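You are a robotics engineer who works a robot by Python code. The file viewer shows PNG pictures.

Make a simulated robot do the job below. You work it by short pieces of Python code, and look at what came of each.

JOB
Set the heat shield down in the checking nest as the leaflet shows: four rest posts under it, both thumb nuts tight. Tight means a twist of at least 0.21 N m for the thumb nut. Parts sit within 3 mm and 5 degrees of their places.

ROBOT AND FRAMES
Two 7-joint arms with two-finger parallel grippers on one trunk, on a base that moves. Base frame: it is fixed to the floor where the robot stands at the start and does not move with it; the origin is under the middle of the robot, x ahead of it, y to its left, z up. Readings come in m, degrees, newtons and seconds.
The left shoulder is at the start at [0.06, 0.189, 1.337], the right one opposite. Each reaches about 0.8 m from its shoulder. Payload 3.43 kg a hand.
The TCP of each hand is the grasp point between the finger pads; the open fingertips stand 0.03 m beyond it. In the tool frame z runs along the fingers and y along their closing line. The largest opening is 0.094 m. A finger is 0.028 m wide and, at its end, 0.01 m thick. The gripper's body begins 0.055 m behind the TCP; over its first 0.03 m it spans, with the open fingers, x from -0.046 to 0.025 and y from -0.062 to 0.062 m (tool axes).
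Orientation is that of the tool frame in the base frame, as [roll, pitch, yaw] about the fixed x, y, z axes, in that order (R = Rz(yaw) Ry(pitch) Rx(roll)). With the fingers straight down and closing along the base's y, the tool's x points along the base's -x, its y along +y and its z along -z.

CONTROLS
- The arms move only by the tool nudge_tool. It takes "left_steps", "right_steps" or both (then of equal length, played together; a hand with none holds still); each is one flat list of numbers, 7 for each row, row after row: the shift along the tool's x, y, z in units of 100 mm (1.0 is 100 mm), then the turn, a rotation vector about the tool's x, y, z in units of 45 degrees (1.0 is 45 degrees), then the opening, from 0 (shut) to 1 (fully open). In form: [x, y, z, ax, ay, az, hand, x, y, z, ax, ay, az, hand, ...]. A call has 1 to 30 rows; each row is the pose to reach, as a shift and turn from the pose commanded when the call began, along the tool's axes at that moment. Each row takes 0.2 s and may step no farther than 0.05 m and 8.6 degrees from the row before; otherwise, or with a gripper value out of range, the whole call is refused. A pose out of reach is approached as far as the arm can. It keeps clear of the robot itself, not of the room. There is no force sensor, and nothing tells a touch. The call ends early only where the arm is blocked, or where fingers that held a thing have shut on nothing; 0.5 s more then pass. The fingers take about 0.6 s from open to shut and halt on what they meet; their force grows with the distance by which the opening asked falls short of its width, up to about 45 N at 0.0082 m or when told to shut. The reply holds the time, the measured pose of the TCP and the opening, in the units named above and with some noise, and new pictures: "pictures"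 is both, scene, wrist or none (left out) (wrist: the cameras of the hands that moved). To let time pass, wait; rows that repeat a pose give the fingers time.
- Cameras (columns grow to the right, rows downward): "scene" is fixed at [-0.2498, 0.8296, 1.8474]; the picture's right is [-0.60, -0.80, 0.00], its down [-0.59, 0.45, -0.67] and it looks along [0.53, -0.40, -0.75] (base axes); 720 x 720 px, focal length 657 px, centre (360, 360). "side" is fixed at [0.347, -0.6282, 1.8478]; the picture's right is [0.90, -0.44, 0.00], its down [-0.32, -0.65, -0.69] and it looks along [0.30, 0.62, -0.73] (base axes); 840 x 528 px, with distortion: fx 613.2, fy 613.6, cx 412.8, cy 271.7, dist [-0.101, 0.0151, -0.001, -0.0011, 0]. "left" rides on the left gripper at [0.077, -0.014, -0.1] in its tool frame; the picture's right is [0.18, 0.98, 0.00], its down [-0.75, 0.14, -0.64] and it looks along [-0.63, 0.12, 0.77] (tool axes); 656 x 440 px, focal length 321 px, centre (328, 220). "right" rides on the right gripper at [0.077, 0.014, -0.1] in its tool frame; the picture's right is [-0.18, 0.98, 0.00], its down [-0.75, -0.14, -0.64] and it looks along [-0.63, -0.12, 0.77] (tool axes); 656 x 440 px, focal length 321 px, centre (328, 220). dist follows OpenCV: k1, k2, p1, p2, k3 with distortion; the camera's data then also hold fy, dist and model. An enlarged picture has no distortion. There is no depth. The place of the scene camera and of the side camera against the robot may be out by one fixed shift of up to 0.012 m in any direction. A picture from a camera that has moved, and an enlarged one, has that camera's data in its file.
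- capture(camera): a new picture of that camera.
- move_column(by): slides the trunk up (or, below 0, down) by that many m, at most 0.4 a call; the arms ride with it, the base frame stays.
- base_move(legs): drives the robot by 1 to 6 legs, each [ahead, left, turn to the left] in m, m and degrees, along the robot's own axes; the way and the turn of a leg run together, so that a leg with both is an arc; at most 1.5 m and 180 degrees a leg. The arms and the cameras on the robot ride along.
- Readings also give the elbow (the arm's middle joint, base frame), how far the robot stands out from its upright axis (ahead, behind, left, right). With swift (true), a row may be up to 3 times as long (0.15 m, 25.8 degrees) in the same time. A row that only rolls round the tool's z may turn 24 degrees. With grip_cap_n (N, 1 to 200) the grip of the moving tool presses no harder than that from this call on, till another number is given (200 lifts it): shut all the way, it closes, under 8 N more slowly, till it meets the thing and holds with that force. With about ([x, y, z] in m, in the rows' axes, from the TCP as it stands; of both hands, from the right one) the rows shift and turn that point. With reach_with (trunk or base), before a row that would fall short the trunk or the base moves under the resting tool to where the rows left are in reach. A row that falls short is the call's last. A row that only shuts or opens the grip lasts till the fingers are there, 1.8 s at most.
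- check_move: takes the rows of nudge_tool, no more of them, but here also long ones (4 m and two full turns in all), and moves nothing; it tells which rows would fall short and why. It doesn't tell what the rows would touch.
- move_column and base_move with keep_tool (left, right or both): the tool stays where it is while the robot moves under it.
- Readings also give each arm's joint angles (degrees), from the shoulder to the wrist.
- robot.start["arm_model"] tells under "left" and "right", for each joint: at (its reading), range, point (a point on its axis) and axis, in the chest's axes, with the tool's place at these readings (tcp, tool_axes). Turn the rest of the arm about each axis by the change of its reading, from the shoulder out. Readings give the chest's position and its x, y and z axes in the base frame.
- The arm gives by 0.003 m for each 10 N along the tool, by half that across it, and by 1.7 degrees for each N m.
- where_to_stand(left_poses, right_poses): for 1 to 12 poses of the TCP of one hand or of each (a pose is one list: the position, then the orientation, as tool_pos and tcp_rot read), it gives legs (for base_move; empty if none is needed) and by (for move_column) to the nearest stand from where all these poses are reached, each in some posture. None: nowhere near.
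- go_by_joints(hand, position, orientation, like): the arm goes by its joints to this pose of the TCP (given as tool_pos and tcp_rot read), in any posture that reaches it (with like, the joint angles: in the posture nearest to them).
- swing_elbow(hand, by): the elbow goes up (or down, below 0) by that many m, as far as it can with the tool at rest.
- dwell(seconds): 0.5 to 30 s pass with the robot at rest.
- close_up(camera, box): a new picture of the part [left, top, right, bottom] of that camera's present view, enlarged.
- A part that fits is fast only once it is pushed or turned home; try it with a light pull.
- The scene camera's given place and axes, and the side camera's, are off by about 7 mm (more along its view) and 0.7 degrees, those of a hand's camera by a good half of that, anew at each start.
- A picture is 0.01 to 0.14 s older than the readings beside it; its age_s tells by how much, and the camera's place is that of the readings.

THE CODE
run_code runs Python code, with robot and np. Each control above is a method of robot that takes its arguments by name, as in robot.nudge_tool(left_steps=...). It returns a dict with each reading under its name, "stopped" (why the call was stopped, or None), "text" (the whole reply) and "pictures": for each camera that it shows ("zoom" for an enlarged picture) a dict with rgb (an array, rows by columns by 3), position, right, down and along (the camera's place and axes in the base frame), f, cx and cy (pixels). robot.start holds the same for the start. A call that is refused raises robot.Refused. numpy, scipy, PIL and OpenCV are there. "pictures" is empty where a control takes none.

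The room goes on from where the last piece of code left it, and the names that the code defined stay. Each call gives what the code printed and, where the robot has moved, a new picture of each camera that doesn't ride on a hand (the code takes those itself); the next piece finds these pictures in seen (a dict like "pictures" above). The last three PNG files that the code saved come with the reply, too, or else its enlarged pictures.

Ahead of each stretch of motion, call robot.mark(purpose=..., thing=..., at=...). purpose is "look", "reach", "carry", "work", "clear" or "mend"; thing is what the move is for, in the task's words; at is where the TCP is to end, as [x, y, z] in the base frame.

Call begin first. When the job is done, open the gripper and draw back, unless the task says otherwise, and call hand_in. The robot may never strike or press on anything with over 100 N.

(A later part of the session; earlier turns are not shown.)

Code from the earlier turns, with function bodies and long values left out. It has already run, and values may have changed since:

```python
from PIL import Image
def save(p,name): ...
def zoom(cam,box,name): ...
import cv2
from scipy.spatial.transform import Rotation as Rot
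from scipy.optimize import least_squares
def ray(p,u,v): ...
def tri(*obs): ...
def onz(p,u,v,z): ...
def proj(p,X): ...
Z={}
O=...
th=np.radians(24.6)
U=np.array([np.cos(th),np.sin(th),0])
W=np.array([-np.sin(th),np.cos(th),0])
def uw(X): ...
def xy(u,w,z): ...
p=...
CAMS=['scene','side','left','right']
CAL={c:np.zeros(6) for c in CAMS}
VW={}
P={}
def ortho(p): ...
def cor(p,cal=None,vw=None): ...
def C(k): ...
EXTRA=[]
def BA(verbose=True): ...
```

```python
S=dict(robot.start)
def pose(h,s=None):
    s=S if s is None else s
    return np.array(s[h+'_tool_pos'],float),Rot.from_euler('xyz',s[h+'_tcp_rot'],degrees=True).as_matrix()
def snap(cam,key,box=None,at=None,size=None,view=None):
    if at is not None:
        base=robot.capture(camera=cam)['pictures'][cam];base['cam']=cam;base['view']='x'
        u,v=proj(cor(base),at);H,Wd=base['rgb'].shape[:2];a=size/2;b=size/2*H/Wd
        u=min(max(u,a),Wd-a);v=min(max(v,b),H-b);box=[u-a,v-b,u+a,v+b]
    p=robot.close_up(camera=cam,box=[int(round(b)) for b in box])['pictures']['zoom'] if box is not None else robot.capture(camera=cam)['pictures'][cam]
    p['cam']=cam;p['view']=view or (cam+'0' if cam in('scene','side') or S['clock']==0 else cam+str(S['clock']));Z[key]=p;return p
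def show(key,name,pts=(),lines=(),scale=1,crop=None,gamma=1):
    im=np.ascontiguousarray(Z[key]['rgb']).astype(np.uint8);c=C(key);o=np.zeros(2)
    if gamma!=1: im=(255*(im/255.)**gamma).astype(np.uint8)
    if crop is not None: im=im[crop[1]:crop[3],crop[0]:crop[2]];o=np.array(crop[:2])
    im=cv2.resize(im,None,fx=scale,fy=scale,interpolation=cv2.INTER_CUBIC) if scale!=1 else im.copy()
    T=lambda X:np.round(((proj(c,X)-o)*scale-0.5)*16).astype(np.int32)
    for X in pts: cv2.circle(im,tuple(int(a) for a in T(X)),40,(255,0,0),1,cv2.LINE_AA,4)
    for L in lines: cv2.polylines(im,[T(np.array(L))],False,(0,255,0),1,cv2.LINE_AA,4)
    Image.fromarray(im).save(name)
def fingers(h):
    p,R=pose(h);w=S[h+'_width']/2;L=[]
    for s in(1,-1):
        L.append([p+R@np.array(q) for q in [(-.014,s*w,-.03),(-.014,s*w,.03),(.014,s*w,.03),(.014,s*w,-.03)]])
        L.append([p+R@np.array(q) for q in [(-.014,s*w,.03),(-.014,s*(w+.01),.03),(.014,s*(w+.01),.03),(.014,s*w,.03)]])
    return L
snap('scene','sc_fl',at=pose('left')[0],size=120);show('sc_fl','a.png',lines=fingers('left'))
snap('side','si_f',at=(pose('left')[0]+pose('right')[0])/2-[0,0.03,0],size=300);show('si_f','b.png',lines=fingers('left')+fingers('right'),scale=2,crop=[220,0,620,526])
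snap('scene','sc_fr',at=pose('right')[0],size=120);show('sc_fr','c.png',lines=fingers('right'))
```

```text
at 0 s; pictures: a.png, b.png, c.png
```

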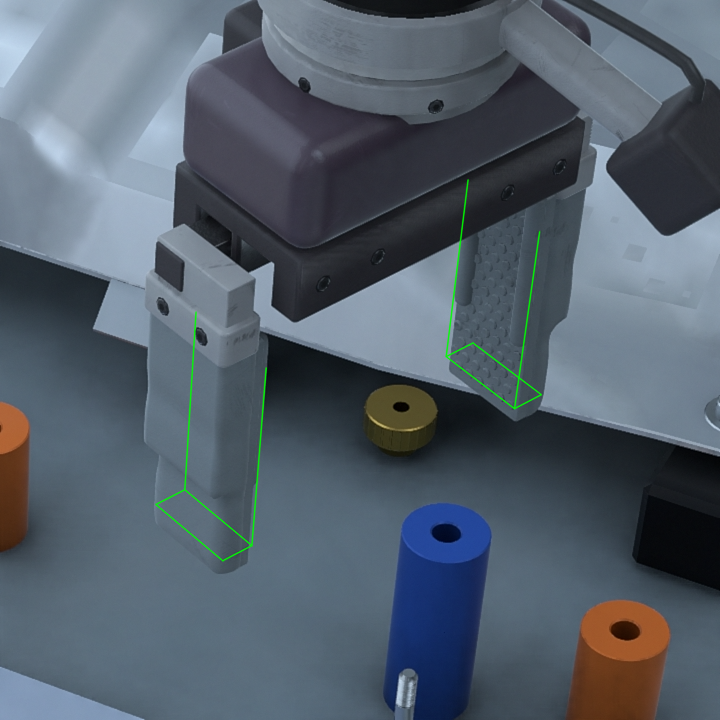

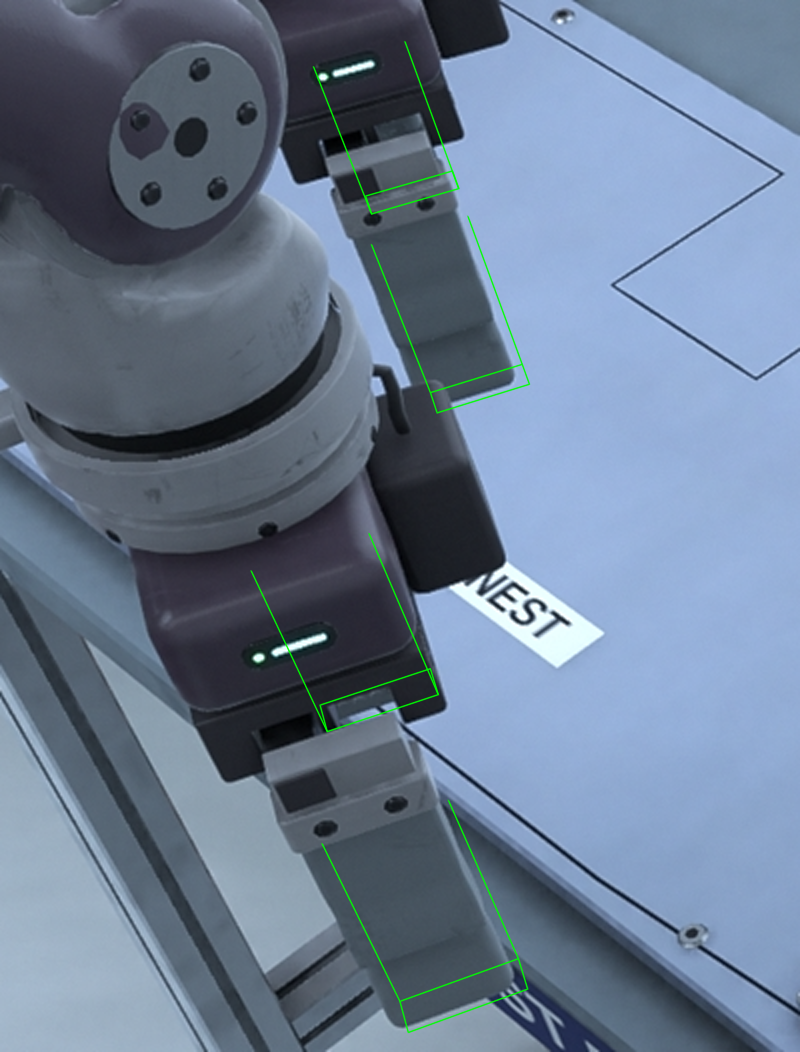

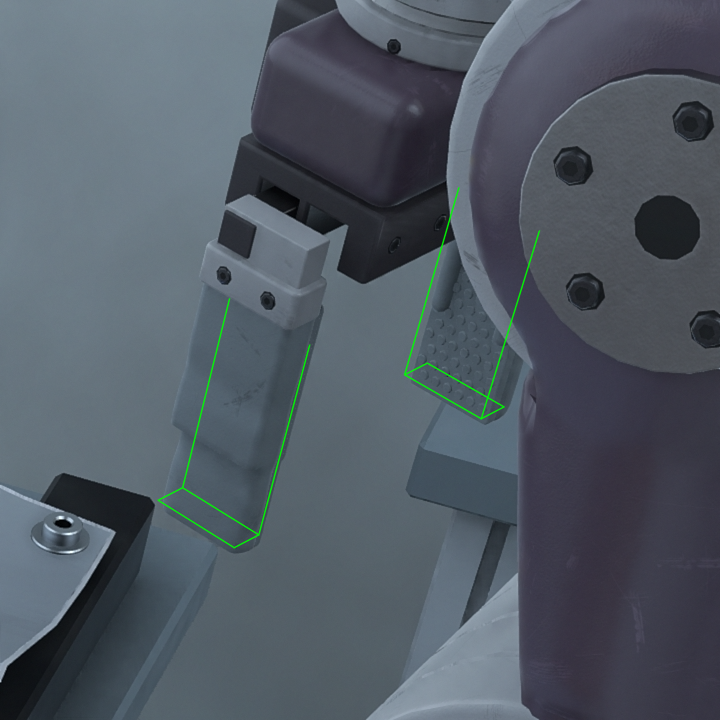

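```python
GCP=[]
def tp(h,q): p,R=pose(h);return p+R@np.array(q)
GCP+=[('sc_fl',tp('left',(0,.057,.03)),188,548,5),('sc_fl',tp('left',(0,-.047,.03)),482,396,5),('sc_fr',tp('right',(0,.057,.03)),200,531,5),('sc_fr',tp('right',(0,-.047,.03)),447,402,5),('si_f',tp('left',(0,-.057,.03)),455.5,199,2),('si_f',tp('right',(0,-.057,.03)),448,504.7,2)]
EXTRA.append(lambda pts,cal:np.concatenate([(proj(cor(Z[k],cal,{}),X)-[u,v])/s for k,X,u,v,s in GCP]))
EXTRA.append(lambda p,cal:np.array([p['oA'][2]-p['oB'][2],p['bA'][2]-p['bB'][2],p['scrNR'][2]-p['scrFR'][2],p['hNR'][2]-p['hFR'][2],p['hNR'][2]-p['hNL'][2],p['hNR'][2]-p['hFL'][2]])/.0005)
BA()
# tool orientation: yaw = direction (deg, relative to bench normal) in which the hand 'faces' (camera behind), tilt = fingers lean that way
def Rt(yaw,tilt=0): return Rot.from_euler('z',yaw+24.6,degrees=True).as_matrix()@Rot.from_euler('y',-tilt,degrees=True).as_matrix()@np.diag([-1.,1,-1])
AM=robot.start['arm_model']
def FK(h,q,all=False):
    m=AM[h];R=np.eye(3);t=np.zeros(3);pts=[]
    for a,p,qq,q0 in zip(m['axis'],m['point'],q,m['at']):
        p=np.array(p);pts.append(R@p+t);Ri=Rot.from_rotvec(np.array(a)/np.linalg.norm(a)*np.radians(qq-q0)).as_matrix()
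        t=t+R@(p-Ri@p);R=R@Ri
    out=(R@np.array(m['tcp'])+t,R@np.array(m['tool_axes']).T)
    return out+(np.array(pts),) if all else out
def IK(h,X,R,stand,zc=1.3354,q0=None):
    Rb=Rot.from_euler('z',stand[2]+24.6,degrees=True).as_matrix();o=xy(stand[0],stand[1],zc)
    Xc=Rb.T@(X-o);Rc=Rb.T@R;rg=np.array(AM[h]['range']);q0=np.array(AM[h]['at'] if q0 is None else q0,float)
    def f(q):
        p,r=FK(h,q);return np.r_[(p-Xc)*1000,Rot.from_matrix(r.T@Rc).as_rotvec()*300,(q-q0)*.003]
    s=least_squares(f,np.clip(q0,rg[:,0]+.1,rg[:,1]-.1),bounds=rg.T);return s.x.round(0),round(float(np.linalg.norm(s.fun[:6])),1)
s0=(-.35,0,-24.6);sA=(-.05,0,20);sB=(-.17,.30,35);sC=(-.06,-.27,-58)
print('bA',IK('left',P['bA'],Rt(-24.6),s0),'NR',IK('left',P['pNR_tip']+[0,0,.11],Rt(-24.6),s0))
print('bB',IK('right',P['bB'],Rt(0,25),sA),IK('right',P['bB']+[0,0,.08],Rt(0,25),sA))
print('FL',IK('right',xy(.34,.645,.95),Rt(52,25),sB),IK('right',xy(.34,.645,1.08),Rt(52,25),sB))
print('NL',IK('left',xy(.08,.645,.95),Rt(30,0),sB),'oB',IK('right',P['oB'],Rt(-40,0),sB),'FR',IK('right',P['pFR_tip'],Rt(-40,0),sB))
for t in (0,10,15,20):
  for zc in (1.335,1.27): print('hNL',t,zc,IK('left',P['hNL']+[0,0,.02],Rt(0,t),sC,zc))
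print('hFR',IK('right',P['hFR']+[0,0,.02],Rt(0,0),sC,1.27))
```

```text
cost 18.4 n 76
scene [  3.1  -5.3 -11.8] [ 0.29  0.06 -0.18] +- [3.2 2.8 4.6] [0.13 0.16 0.12]
side [-1.5 -6.4  3.8] [ 0.21 -0.08  0.45] +- [3.2 2.6 4. ] [0.14 0.17 0.14]
left [-4.2  2.9  4.7] [-0.31 -0.32 -0.14] +- [1.5 1.5 1.4] [0.18 0.19 0.17]
right [ 0.2 -1.   1.6] [0.23 0.09 0.18] +- [1.6 1.6 1.6] [0.18 0.18 0.17]
oA [0.4271 0.0082 0.8983] uw [ 0.0417 -0.1703] [1.2 1.2 1.6]
bA [0.4808 0.0496 0.9288] uw [ 0.1078 -0.1551] [1.3 1.2 1.5]
oB [0.6535 0.1227 0.8981] uw [ 0.2953 -0.1605] [2.  1.5 1.7]
pNR_tip [0.3959 0.1491 0.9806] uw [ 0.072  -0.0292] [1.  1.  1.3]
pFR_tip [0.6077 0.2479 0.9634] uw [ 0.3057 -0.0275] [1.8 1.5 1.5]
scrNR [0.3367 0.212  0.8646] uw [0.0444 0.0526] [1.1 1.2 1.8]
scrFR [0.6334 0.35   0.8645] uw [0.3716 0.0546] [2.2 2.  1.9]
cornNR [0.3799 0.0843 0.8616] uw [ 0.0305 -0.0815] [1.1 1.2 1.8]
hNR [ 0.4872 -0.1061  0.9055] uw [ 0.0488 -0.2993] [1.4 1.5 1.9]
hFR [ 0.5858 -0.3183  0.9055] uw [ 0.0501 -0.5333] [2.  2.1 2. ]
hNL [1.101  0.162  0.9055] uw [ 0.7185 -0.3111] [4.2 2.6 2. ]
hFL [ 1.2084 -0.072   0.9054] uw [ 0.7188 -0.5686] [4.9 2.8 2. ]
bB [0.9665 0.2451 0.929 ] uw [ 0.6308 -0.1795] [3.4 2.4 1.6]
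notchL [ 0.9314 -0.1092  0.9529] uw [ 0.4514 -0.487 ] [3.4 2.2 2.1]
notchL2 [ 0.9645 -0.1792  0.9363] uw [ 0.4524 -0.5644] [3.7 2.4 2.3]
notchL3 [ 0.975  -0.1992  0.8943] uw [ 0.4536 -0.587 ] [3.9 2.4 2.6]
notchR [ 0.8405 -0.1524  0.9556] uw [ 0.3507 -0.4885] [3.  2.1 2.1]
shNR [ 0.4615 -0.0938  0.8995] uw [ 0.0306 -0.2774] [1.3 1.4 1.9]
shNL [1.1066 0.1831 0.8976] uw [ 0.7323 -0.2942] [4.2 2.7 2.3]
tabL [0.6772 0.0521 0.8958] uw [ 0.2874 -0.2345] [2.1 1.6 1.8]
tabR [0.6476 0.0386 0.8952] uw [ 0.2549 -0.2344] [2.2 1.8 2.5]
nut1 [ 0.5937 -0.0359  0.8689] uw [ 0.1749 -0.2798] [3.6 3.1 4.1]
bA (array([-18.,  70.,  15.,  73.,   0.,  22.,  18.]), 0.0) NR (array([ -7.,  28.,  26., 108.,   0.,  18.,   7.]), 0.0)
bB (array([ 23.,  74.,  21.,  54.,  11.,   6., -13.]), 0.0) (array([ 23.,  61.,  20.,  67.,   8.,   7., -11.]), 0.0)
FL (array([-18.,  79.,   8.,  58.,  -3.,  10.,   4.]), 0.0) (array([-18.,  58.,  11.,  71.,  -2.,  16.,   3.]), 0.0)
NL (array([-8., 53., 29., 93.,  0.,  5.,  3.]), 0.0) oB (array([83., 78., 12., 65., -0., 25., -8.]), 0.0) FR (array([68., 53., 26., 89., -0., 12.,  7.]), 0.0)
hNL 0 1.335 (array([ 49., 106., -12.,  28.,  -0.,  55.,   9.]), 30.9)
hNL 0 1.27 (array([ 49.,  95., -12.,  40.,  -0.,  55.,   9.]), 22.3)
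hNL 10 1.335 (array([ 49., 110., -12.,  20.,  -2.,  52.,  10.]), 2.5)
hNL 10 1.27 (array([49., 88., -3., 41., -2., 44., 11.]), 0.0)
hNL 15 1.335 (array([48., 97., -3., 37., -4., 35., 13.]), 0.0)
hNL 15 1.27 (array([48., 81.,  1., 49., -5., 33., 13.]), 0.0)
hNL 20 1.335 (array([48., 91.,  1., 45., -9., 23., 17.]), 0.0)
hNL 20 1.27 (array([48., 77.,  5., 55., -9., 23., 17.]), 0.0)
hFR (array([-33.,  35.,  42., 108.,   0.,  -5., -25.]), 0.0)
at 0 s; pictures: none, as the robot has not moved
```

```python
def upd(r):
    for k,v in r.items():
        if k not in('pictures',): S[k]=v
    if r.get('stopped'): print('STOPPED',r['stopped'])
    return r
def state():
    for h in('left','right'): print(h,np.array(S[h+'_tool_pos']),'uw',uw(S[h+'_tool_pos'])[:2],S[h+'_tcp_rot'],'w',S[h+'_width'],S[h+'_joint angles'])
    print('t',S['clock'],'base',S['robot x, y, heading'],'chest',S['chest position'],uw(S['chest position'])[:2])
def dense(p0,R0,g0,wps,blend):
    # 7-vector polyline (pos, rotvec in base axes, grip) with rounded corners
    V=[np.r_[p0,0,0,0,g0]]
    for X,R,g in wps: V.append(np.r_[X,V[-1][3:6] if R is None else Rot.from_matrix(R@R0.T).as_rotvec(),V[-1][6] if g is None else g])
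    out=[V[0]]
    for i in range(1,len(V)-1):
        a,b,c=V[i-1:i+2];fa=min(.5,blend/max(1e-6,np.linalg.norm((a-b)[:3])));fc=min(.5,blend/max(1e-6,np.linalg.norm((c-b)[:3])))
        A=b+(a-b)*fa;Cc=b+(c-b)*fc
        out+=[(1-t)**2*A+2*t*(1-t)*b+t*t*Cc for t in np.linspace(0,1,15)]
    out.append(V[-1]);out=np.array(out);d=np.diff(out,axis=0)
    s=np.r_[0,np.cumsum(np.maximum(np.linalg.norm(d[:,:3],axis=1)/.048,np.linalg.norm(d[:,3:6],axis=1)/np.radians(8.3))+1e-9)]
    return out,s
def prof(n):
    t=(np.arange(n)+.5)/n;v=np.sin(np.minimum(1,np.minimum(t,1-t)/.3)*np.pi/2);return np.cumsum(v)/v.sum()
G={'left':1.,'right':1.}
def plan(n=None,blend=.05,**hands):
    D={h:dense(*pose(h),G[h],w,blend) for h,w in hands.items()};L=max(s[-1] for _,s in D.values())
    n=n or 2
    while np.diff(np.r_[0,prof(n)]).max()*L>1: n+=1
    out={}
    for h,(V,s) in D.items():
        p0,R0=pose(h);Q=np.array([np.interp(prof(n)*s[-1],s,V[:,j]) for j in range(7)]).T
        out[h+'_steps']=np.c_[(Q[:,:3]-p0)@R0*10,Q[:,3:6]@R0/(np.pi/4),np.clip(Q[:,6],0,1)].ravel().tolist()
    return out
def run(st,**kw):
    r=upd(robot.nudge_tool(**st,**kw))
    for k,v in st.items(): G[k[:-6]]=v[-1]
    return r
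def grip(cap=None,**hands):
    kw={} if cap is None else dict(grip_cap_n=cap)
    return run({h+'_steps':[0,0,0,0,0,0,g] for h,g in hands.items()},**kw)
def carry_frame(X,R,frm,to):
    Rb=Rot.from_euler('z',to[2]-frm[2],degrees=True).as_matrix()
    return Rb@(X-xy(frm[0],frm[1],0))+xy(to[0],to[1],0),Rb@R
def Zat(X,z): return np.array([X[0],X[1],z])
Xr,Rr=carry_frame(xy(.56,-.18,1.08),Rt(0,25),sA,s0);print(Xr)
st=plan(left=[(Zat(P['bA'],1.08),Rt(-24.6),.7),(Zat(P['bA'],.995),None,.65)],right=[(np.array([.42,-.2,1.2]),None,.9),(Xr,Rr,.65)],blend=.08)
st=plan(left=[(Zat(P['bA'],1.08),Rt(-24.6),.7),(Zat(P['bA'],.995),None,.65)],right=[(Xr,Rr,.65)],blend=.08)
print(len(st['left_steps'])//7,robot.check_move(**st)['text'])
robot.mark(purpose='reach',thing='blue rest post',at=Zat(P['bA'],.995).tolist())
r=run(st);state()
snap('left','l1');show('l1','a.png',pts=[P[k] for k in('bA','oA','pNR_tip','hNR','nut1','scrNR','oB')],lines=fingers('left'),scale=2)
snap('right','r1');show('r1','b.png',pts=[P[k] for k in('hFR','hNR')],lines=fingers('right'),scale=2)
```

```text
[ 0.5116 -0.3778  1.08  ]
12 every row is in reach
left [0.4792 0.0498 0.995 ] uw [ 0.1064 -0.1542] [-180.0, 0.1, 179.8] w 0.0621 [-18.3, 55.3, 20.8, 78.8, -0.1, 24.8, 18.2]
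right [ 0.5112 -0.3788  1.0812] uw [-0.0429 -0.5572] [179.8, 25.0, 159.8] w 0.0608 [23.4, 47.4, 7.8, 102.8, -26.9, -3.4, 23.9]
t 3.6 base [0.0018, -0.0027, 0.0] chest [0.0028, -0.0012, 1.336] [-0.348  -0.0023]
at 4 s; pictures: scene, side, a.png, b.png
```

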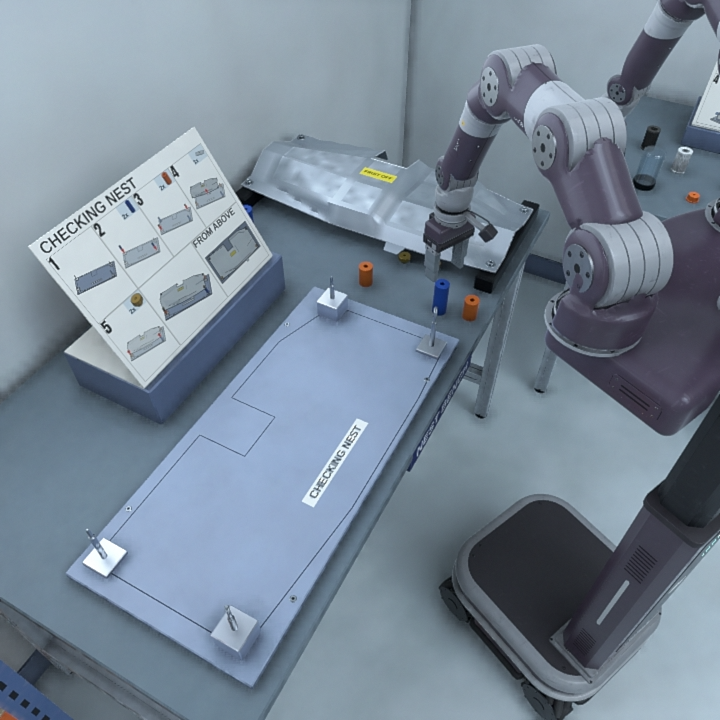

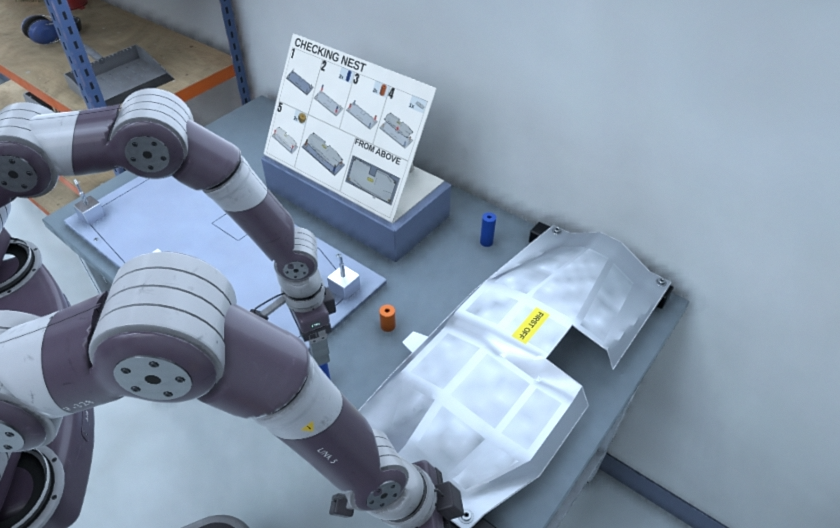

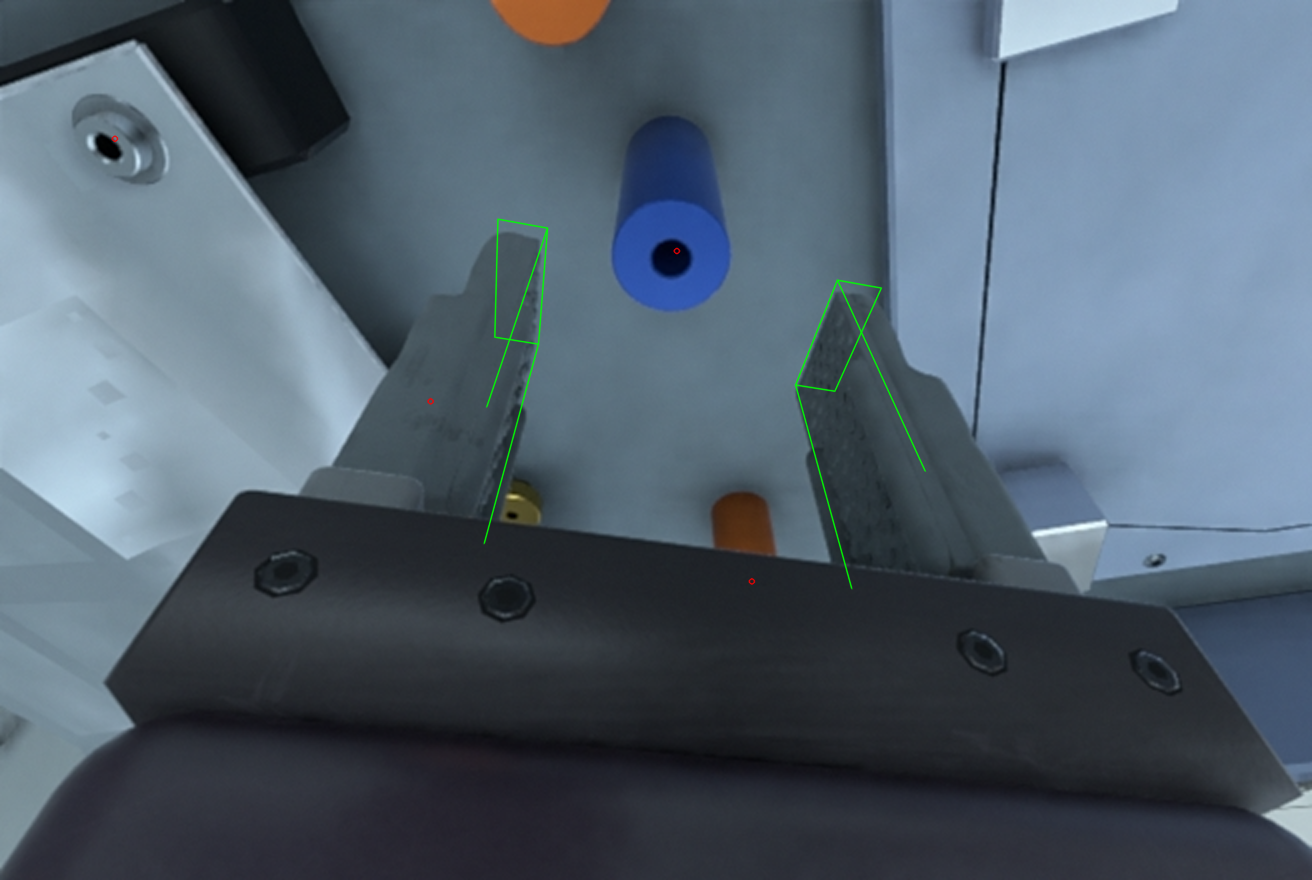

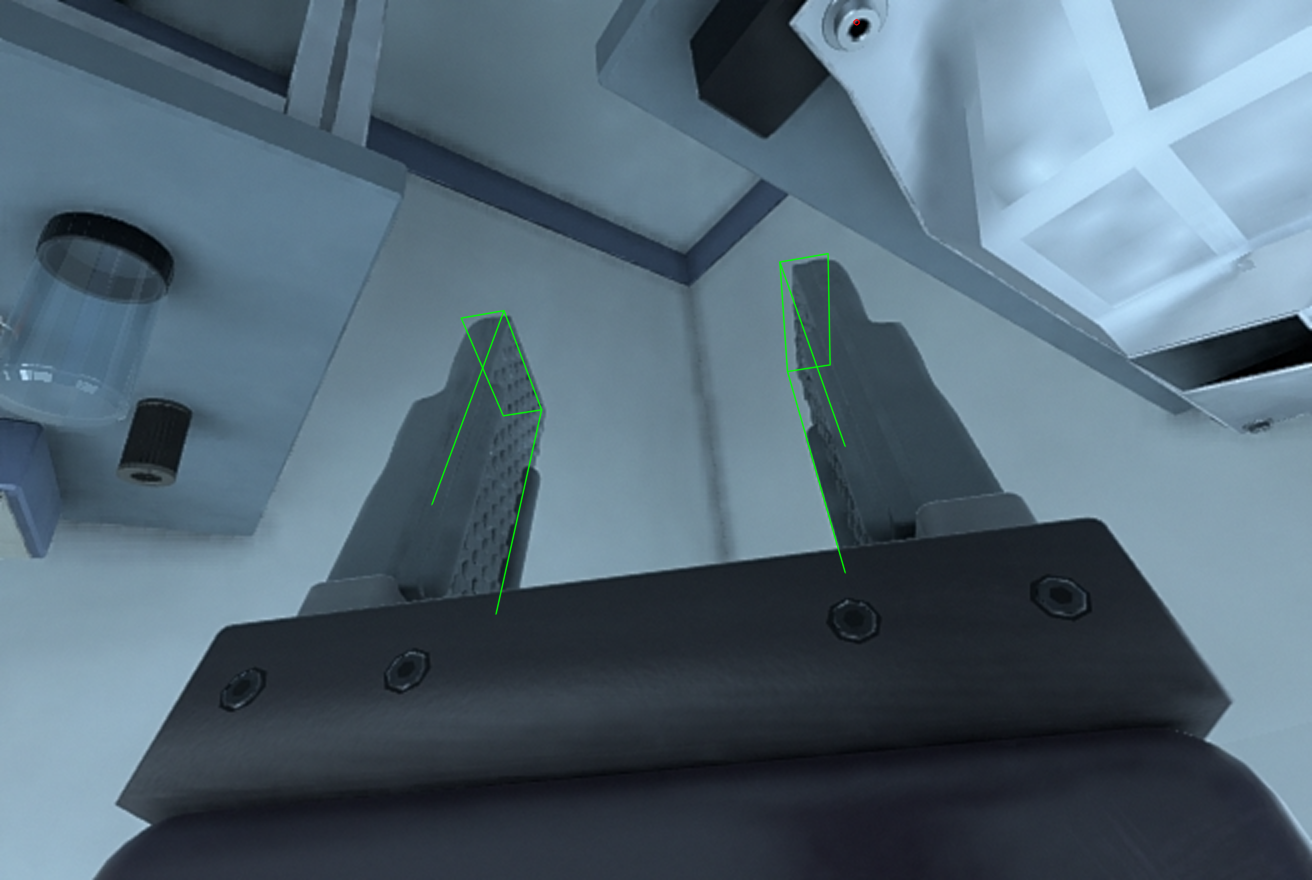

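```python
O['bA'].append(('l1',335.7,129));O['hNR'].append(('l1',54,73.2));O['scrFR'].append(('l1',577.5,280.2))
O['hFR'].append(('r1',428.5,13.5));O['hFL'].append(('r1',630,214,2));O['notchR'].append(('r1',655,153,4))
O['nut2']=[('l1',256.2,257.8),('sc_fl',0,0)][:1]+[('r0',230,394.5,1.5)]
for i,(a,b,c,d) in enumerate(zip([(143,286),(253.5,298.5),(490.5,326),(578,335.5)],[(559,166),(508,192),(378,257),(323,284)],[(121,344.5),(203.5,335),(426.5,310),(530.5,298.5)],[None,None,(440,222),(394,245)])):
    O['sl%d'%i]=[('L0',*a,.7),('sc_fl',*b,1.5)];O['sr%d'%i]=[('R0',*c,1),('sc_fr',*d,2) if d else ('R0',*c,1)]
    for h in('left','right'):
        p0,R0=pose(h,robot.start);P['s%s%d'%(h[0],i)]=p0+R0@np.array([.021,[-.045,-.025,.025,.045][i],-.067])
def scr(p,cal):
    T={}
    for h in('left','right'):
        p0,R0=pose(h,robot.start);T[h]=np.array([R0.T@(p['s%s%d'%(h[0],i)]-p0) for i in range(4)])
    a=T['left'];return np.r_[(a-T['right']).ravel(),a[1:,0]-a[0,0],a[1:,2]-a[0,2],a[0,1]+a[3,1],a[1,1]+a[2,1]]/.0003
EXTRA.append(scr)
BA();print([pose('left',robot.start)[1].T@(P['sl%d'%i]-pose('left',robot.start)[0]) for i in range(4)])
for h,k in(('left','l1'),('right','r1')):
    p0,R0=pose(h);print(R0.T@(Z[k]['position']-p0),R0.T@Z[k]['along'])
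for h,k in(('left','L0'),('right','R0')):
    p0,R0=pose(h,robot.start);print(R0.T@(Z[k]['position']-p0),R0.T@Z[k]['along'])
snap('side','si_NL',box=[30,160,170,248]);show('si_NL','a.png')
snap('scene','sc_NL',box=[195,570,315,690]);show('sc_NL','b.png')
snap('scene','sc_n',box=[360,215,480,335]);show('sc_n','c.png',lines=fingers('left'))
```

```text
cost 26.7 n 117
scene [ 5.  -4.7 -9.5] [ 0.39  0.01 -0.1 ] +- [1.8 1.6 2.2] [0.08 0.1  0.07]
side [-2.1 -7.4  1.8] [0.15 0.03 0.45] +- [2.7 2.1 1.9] [0.11 0.14 0.09]
left [-4.3  1.8  5.2] [-0.43 -0.45 -0.16] +- [0.4 0.7 0.9] [0.12 0.13 0.11]
right [-2.  -1.8  2.4] [0.11 0.16 0.34] +- [0.5 0.7 0.9] [0.11 0.11 0.12]
  resid r0 hNR [0.6 2.8]
  resid r1 notchR [-6.8  4.6]
oA [0.4278 0.0069 0.8984] uw [ 0.0418 -0.1718] [0.9 0.7 1.1]
bA [0.4817 0.0481 0.9289] uw [ 0.108  -0.1568] [0.9 0.7 1.1]
oB [0.6546 0.121  0.8984] uw [ 0.2956 -0.1625] [1.3 1.  1.1]
pNR_tip [0.3966 0.1478 0.9805] uw [ 0.0721 -0.0307] [0.8 0.6 1. ]
pFR_tip [0.6085 0.2463 0.9637] uw [ 0.3058 -0.0294] [1.2 0.9 1.1]
scrNR [0.3378 0.2107 0.8647] uw [0.0448 0.051 ] [0.9 0.7 1.2]
scrFR [0.6348 0.3486 0.8647] uw [0.3723 0.0527] [1.4 1.4 1.2]
cornNR [0.3808 0.0831 0.8617] uw [ 0.0309 -0.083 ] [0.9 0.8 1.2]
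hNR [ 0.488  -0.1076  0.9061] uw [ 0.0489 -0.301 ] [0.9 0.8 1.2]
hFR [ 0.5865 -0.3201  0.906 ] uw [ 0.05   -0.5352] [1.2 0.9 1.2]
hNL [1.1025 0.1597 0.9061] uw [ 0.7189 -0.3137] [2.4 1.7 1.2]
hFL [ 1.2101 -0.0743  0.906 ] uw [ 0.7193 -0.5713] [2.8 1.6 1.3]
bB [0.968  0.2432 0.9292] uw [ 0.6314 -0.1819] [2.  1.6 1.1]
notchL [ 0.9325 -0.1111  0.9535] uw [ 0.4516 -0.4892] [2.  1.3 1.6]
notchL2 [ 0.9657 -0.1812  0.9369] uw [ 0.4526 -0.5667] [2.2 1.3 1.8]
notchL3 [ 0.9764 -0.2013  0.8948] uw [ 0.4539 -0.5895] [2.3 1.4 1.9]
notchR [ 0.8415 -0.1541  0.956 ] uw [ 0.351  -0.4904] [1.8 1.2 1.6]
shNR [ 0.4622 -0.0951  0.8994] uw [ 0.0307 -0.2789] [1.  0.8 1.3]
shNL [1.108  0.1808 0.8983] uw [ 0.7327 -0.2969] [2.4 1.7 1.7]
tabL [0.6782 0.0505 0.8961] uw [ 0.2877 -0.2364] [1.3 1.  1.3]
tabR [0.6486 0.0371 0.8954] uw [ 0.2551 -0.2363] [1.5 1.3 2. ]
nut1 [ 0.5953 -0.038   0.8685] uw [ 0.1755 -0.2824] [3.3 2.9 3.8]
nut2 [0.6491 0.0024 0.8777] uw [ 0.2412 -0.268 ] [9.9 1.4 9.3]
sl0 [0.3071 0.2081 1.258 ] uw [0.0159 0.0613] [0.7 0.3 0.8]
sr0 [ 0.2606 -0.0665  1.3125] uw [-0.1407 -0.1689] [0.7 0.4 0.8]
sl1 [0.3071 0.2259 1.258 ] uw [0.0233 0.0775] [0.7 0.2 0.8]
sr1 [ 0.2606 -0.0486  1.3124] uw [-0.1333 -0.1526] [0.7 0.3 0.8]
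sl2 [0.3071 0.2691 1.258 ] uw [0.0413 0.1169] [0.7 0.2 0.8]
sr2 [ 0.2605 -0.0054  1.3124] uw [-0.1154 -0.1133] [0.7 0.3 0.8]
sl3 [0.307 0.287 1.258] uw [0.0487 0.1332] [0.7 0.3 0.8]
sr3 [0.2605 0.0125 1.3124] uw [-0.108  -0.0971] [0.7 0.3 0.8]
[array([ 0.0247, -0.0394, -0.0639]), array([ 0.0247, -0.0216, -0.0638]), array([ 0.0247,  0.0216, -0.0639]), array([ 0.0247,  0.0395, -0.0638])]
[ 0.0749 -0.0149 -0.0992] [-0.6317  0.1185  0.7661]
[ 0.0758  0.015  -0.0996] [-0.631  -0.119   0.7665]
[ 0.0772 -0.0135 -0.0992] [-0.6291  0.118   0.7684]
[ 0.0769  0.0153 -0.1011] [-0.6311 -0.1203  0.7664]
at 4 s; pictures: a.png, b.png, c.png
```

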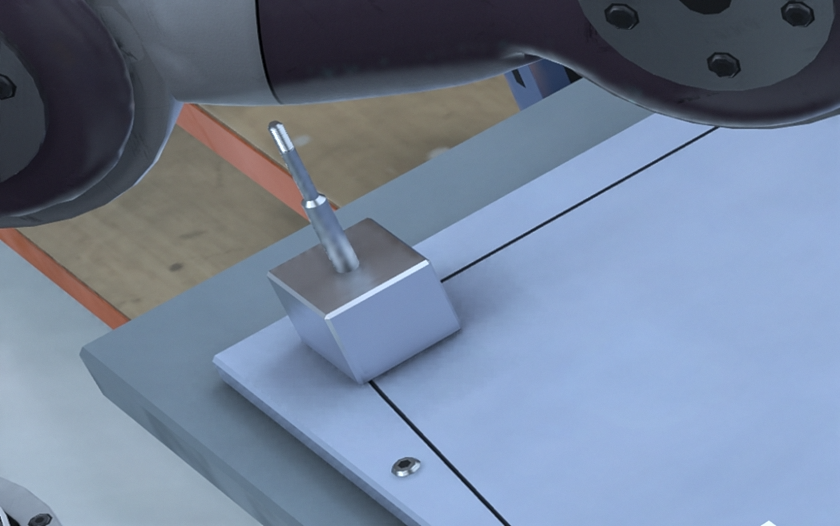

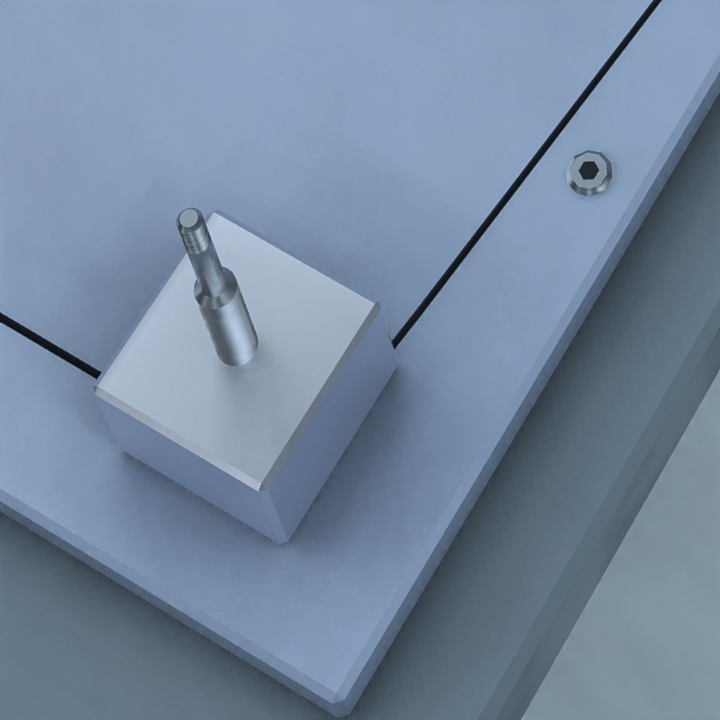

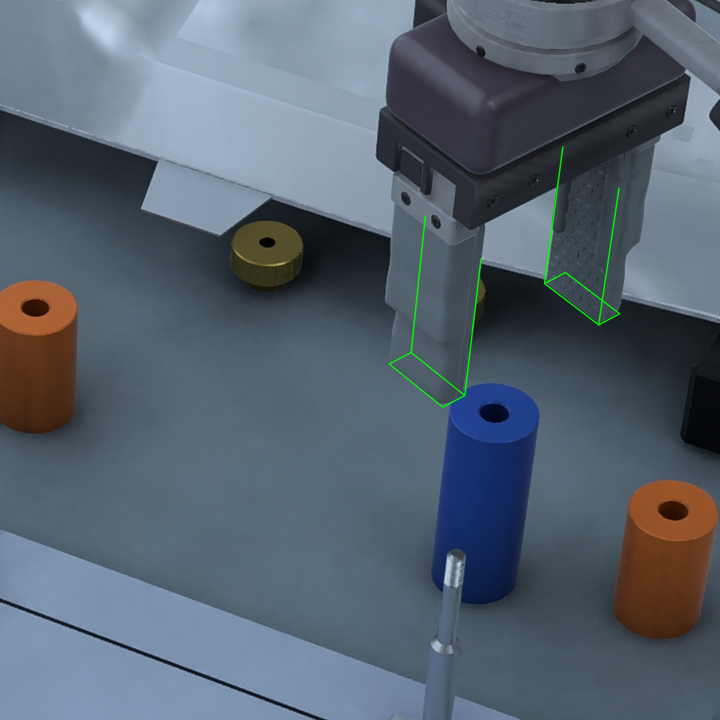

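```python
O['pNL_tip']=[('sc_NL',189.5,218),('si_NL',274.5,124)];O['scrNL']=[('sc_NL',589.5,170.5),('si_NL',404.5,464.5)]
O['nut2'].append(('sc_n',267.5,242.5));O['tabR'].append(('sc_n',220,235.5,1.5));O['tabL'].append(('sc_n',141,209,1.5))
EXTRA.append(lambda p,cal:np.array([p['pNL_tip'][2]-p['pNR_tip'][2],p['scrNL'][2]-p['scrNR'][2],p['nut1'][2]-p['nut2'][2]])/.0005)
BA(['pNL_tip','pNR_tip','bA','nut1','nut2'])
Xg=Zat(P['bA'],.926)
robot.mark(purpose='reach',thing='blue rest post',at=Xg.tolist())
run(plan(left=[(Zat(Xg,.965),Rt(-24.6),None),(Xg,None,.55)],n=4));state()
snap('left','l2')
grip(cap=20,left=0);state()
snap('left','l3')
def circ(c,r,R=np.eye(3),n=40): return [np.array(c)+R@np.array([r*np.cos(a),r*np.sin(a),0]) for a in np.linspace(0,2*np.pi,n)]
show('l2','a.png',pts=[P['bA']],lines=[circ(P['bA'],.015),circ(P['bA']-[0,0,.08],.015)],scale=2)
show('l3','b.png',pts=[P['bA']],scale=2)
```

```text
cost 28.3 n 128
scene [ 4.8 -5.1 -9.7] [ 0.37  0.02 -0.1 ] +- [1.7 1.4 2.2] [0.07 0.1  0.07]
side [-2.  -7.4  2.3] [0.15 0.01 0.43] +- [1.6 1.8 1.8] [0.09 0.08 0.07]
left [-4.3  1.9  5.1] [-0.4  -0.43 -0.16] +- [0.4 0.7 0.8] [0.11 0.13 0.11]
right [-1.9 -1.7  2.3] [0.13 0.16 0.34] +- [0.5 0.7 0.9] [0.11 0.11 0.12]
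  resid r0 hNR [0.7 2.8]
  resid r1 notchR [-6.7  4.5]
bA [0.4816 0.0482 0.929 ] uw [ 0.1079 -0.1567] [0.8 0.6 1.1]
pNR_tip [0.3966 0.1478 0.9803] uw [ 0.0721 -0.0307] [0.8 0.6 1. ]
nut1 [ 0.5949 -0.0377  0.8688] uw [ 0.1752 -0.2819] [1.7 1.4 1.8]
nut2 [0.6583 0.0018 0.8688] uw [ 0.2493 -0.2724] [1.7 1.2 1.7]
pNL_tip [0.1283 0.7609 0.9802] uw [0.0834 0.6384] [1.2 1.1 1. ]
left [0.4814 0.0485 0.9265] uw [ 0.1079 -0.1563] [179.9, -0.4, -179.6] w 0.052 [-18.4, 67.4, 20.5, 69.6, 0.0, 22.7, 18.7]
right [ 0.5113 -0.3789  1.081 ] uw [-0.0428 -0.5574] [179.8, 24.9, 159.8] w 0.0608 [23.4, 47.3, 8.0, 102.7, -26.8, -3.4, 23.8]
t 4.9 base [0.0018, -0.0027, 0.0] chest [0.003, -0.0013, 1.3361] [-0.3478 -0.0024]
left [0.4815 0.0485 0.9269] uw [ 0.108  -0.1563] [179.9, -0.3, -179.6] w 0.0311 [-18.4, 67.3, 20.5, 69.6, -0.1, 22.7, 18.8]
right [ 0.5113 -0.3789  1.0809] uw [-0.0428 -0.5574] [179.8, 24.9, 159.8] w 0.0608 [23.4, 47.3, 8.0, 102.7, -26.8, -3.4, 23.8]
t 6.2 base [0.0018, -0.0027, 0.0] chest [0.003, -0.0014, 1.336] [-0.3479 -0.0025]
at 6 s; pictures: scene, side, a.png, b.png
```

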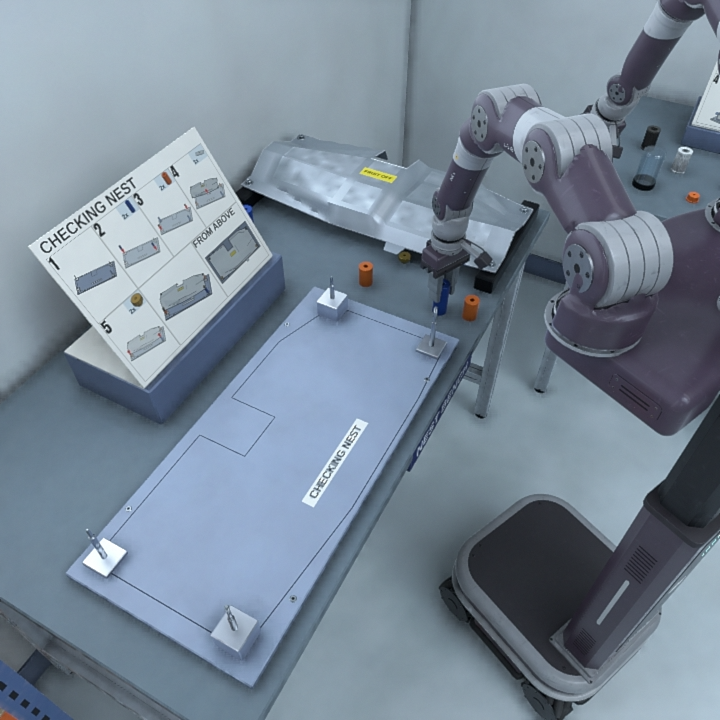

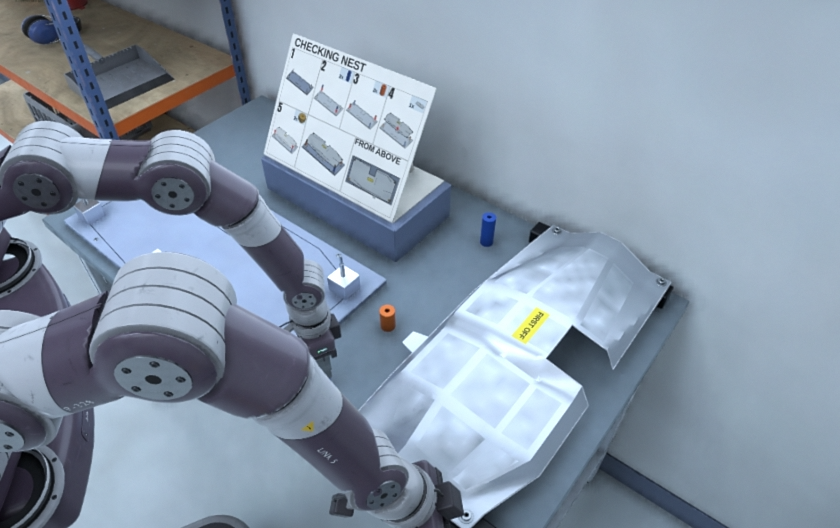

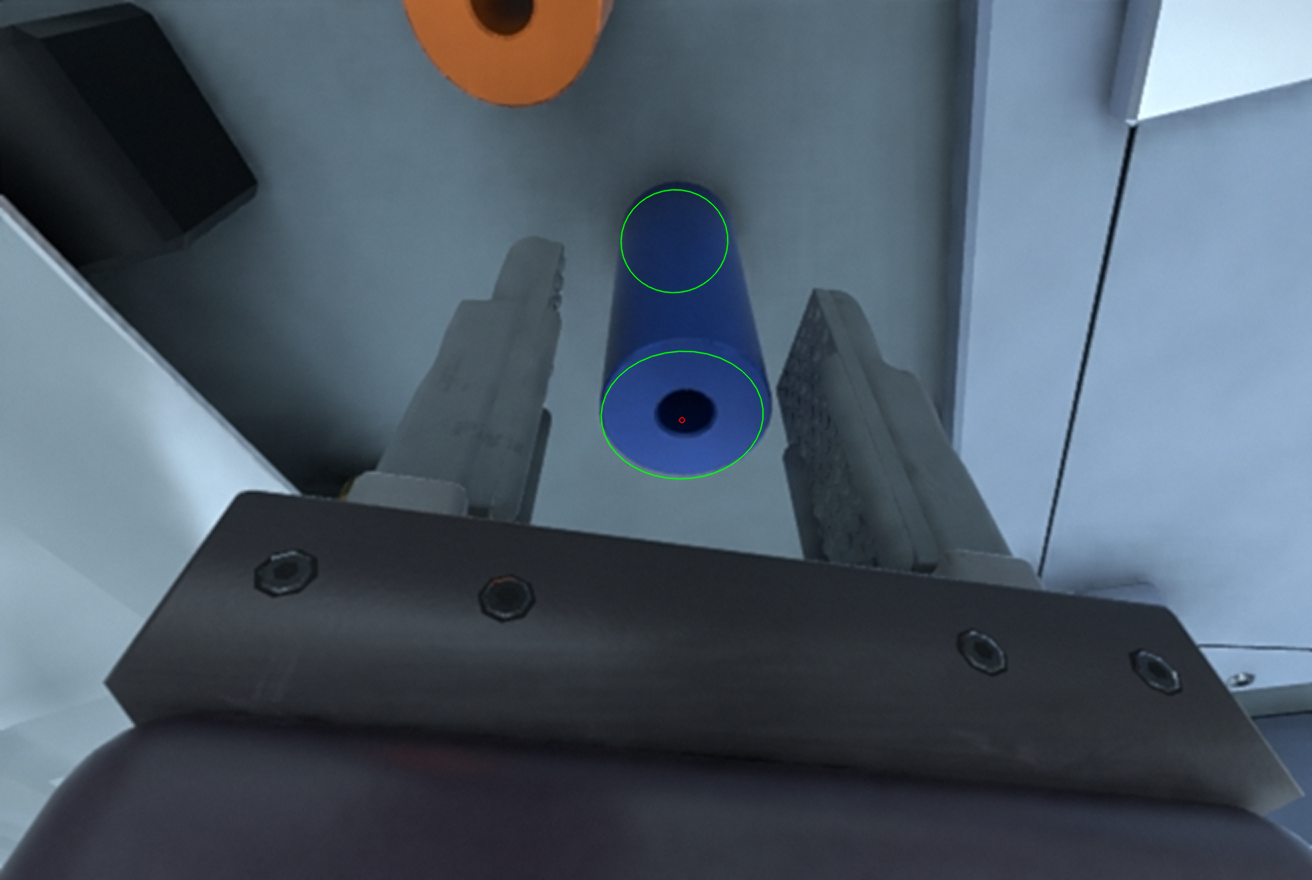

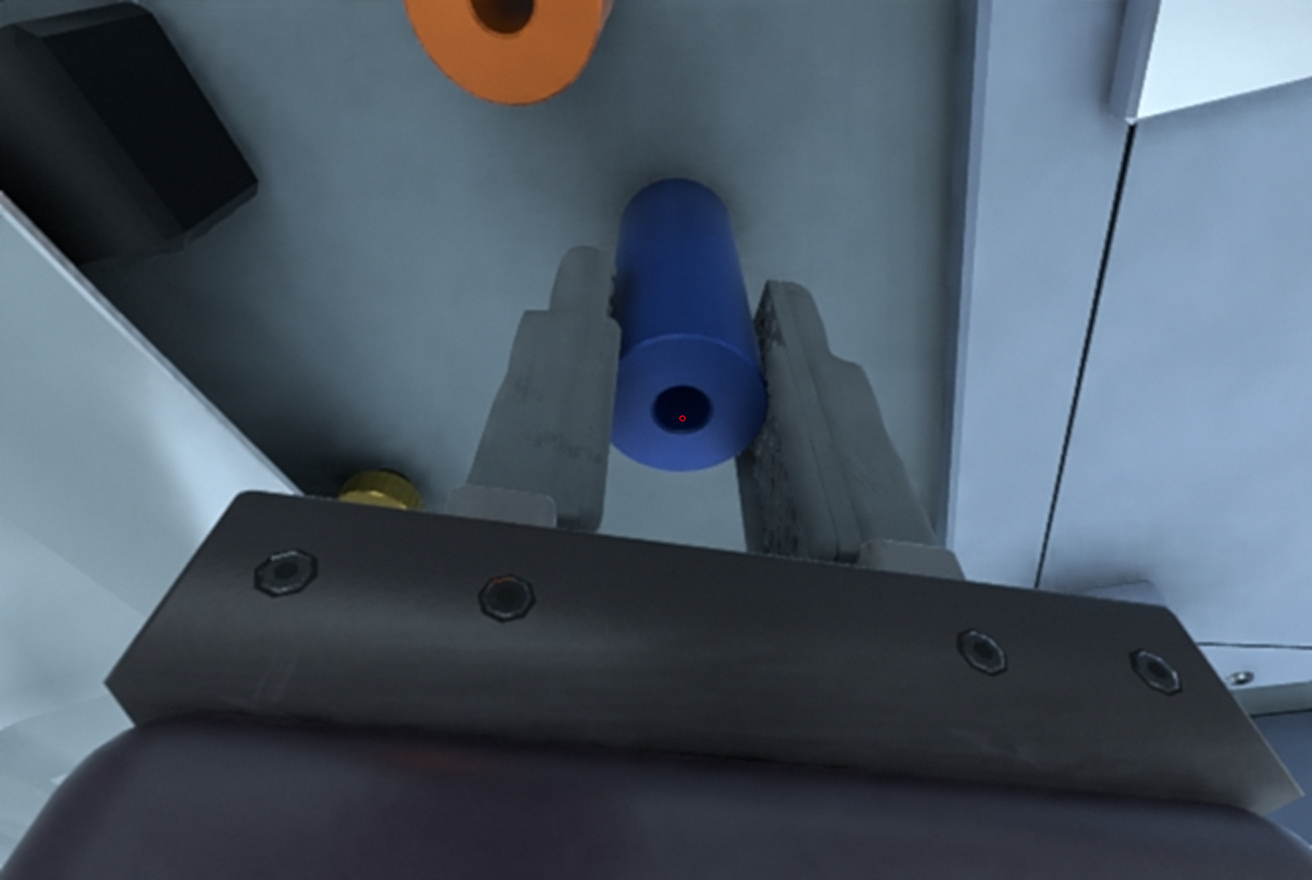

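```python
O['bA'].append(('l2',343,206.7));O['oA'].append(('l2',251,3.5,2));O['scrFR'].append(('l2',621,340.5,1.5))
O['padNR_a']=[('l2',565.5,61,1.5),('l1',500,30,1.5),('l0',316,149,3),('r0',369,174,1.5)]
BA(['pNR_tip','bA','oA','padNR_a'])
pg,Rg=pose('left');off=Zat(P['bA'],.85)-pg;print(off)
Xh=P['pNR_tip']-off+[0,0,.014]
robot.mark(purpose='carry',thing='blue rest post',at=(Zat(P['pNR_tip'],.87)-off).tolist())
run(plan(left=[(Zat(pg,1.085),Rg,0),(Zat(Xh,1.085),Rg,0),(Xh,Rg,0)],blend=.06));state()
snap('left','l4');p,R=pose('left');bot=p+off
show('l4','a.png',pts=[P['pNR_tip'],P['scrNR'],P['padNR_a'],P['oA']],lines=[circ(bot,.016),circ(bot+[0,0,.079],.016)],scale=2)
snap('scene','t1',at=P['pNR_tip'],size=120);snap('side','t2',at=P['pNR_tip'],size=140)
for k,n in(('t1','b.png'),('t2','c.png')): show(k,n,pts=[P['pNR_tip']],lines=[circ(Zat(P['pNR_tip'],bot[2]),.016)])
```

```text
cost 32.4 n 139
scene [  5.   -5.9 -10.6] [ 0.32  0.   -0.11] +- [1.6 1.3 2. ] [0.07 0.09 0.07]
side [-1.7 -7.   2.5] [ 0.16 -0.02  0.43] +- [1.6 1.8 1.8] [0.09 0.08 0.07]
left [-4.5  2.2  5. ] [-0.35 -0.39 -0.13] +- [0.4 0.7 0.8] [0.11 0.11 0.1 ]
right [-2.  -1.6  2.2] [0.17 0.19 0.33] +- [0.5 0.7 0.9] [0.11 0.1  0.12]
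  resid l0 padNR_a [ 4.  -0.9]
  resid r0 hNR [0.6 2.8]
  resid r1 notchR [-6.8  4.4]
oA [0.4277 0.0072 0.8982] uw [ 0.0419 -0.1715] [0.8 0.6 1. ]
bA [0.4814 0.0484 0.9286] uw [ 0.1079 -0.1563] [0.8 0.5 1. ]
pNR_tip [0.3964 0.148  0.9803] uw [ 0.0721 -0.0304] [0.7 0.6 0.9]
padNR_a [0.4275 0.1363 0.874 ] uw [ 0.0954 -0.054 ] [0.9 1.3 2.2]
[-0.0001 -0.0001 -0.0769]
left [0.3967 0.1496 1.0706] uw [ 0.073  -0.0291] [179.8, -0.4, -179.6] w 0.0312 [-6.8, 29.3, 29.7, 105.5, -0.4, 15.8, 7.6]
right [ 0.5117 -0.3785  1.0807] uw [-0.0423 -0.5572] [179.9, 24.9, 159.8] w 0.0608 [23.4, 47.4, 7.9, 102.7, -26.8, -3.3, 23.8]
t 8.3 base [0.0018, -0.0027, 0.0] chest [0.0031, -0.001, 1.336] [-0.3476 -0.0022]
at 8 s; pictures: scene, side, a.png, b.png, c.png
```

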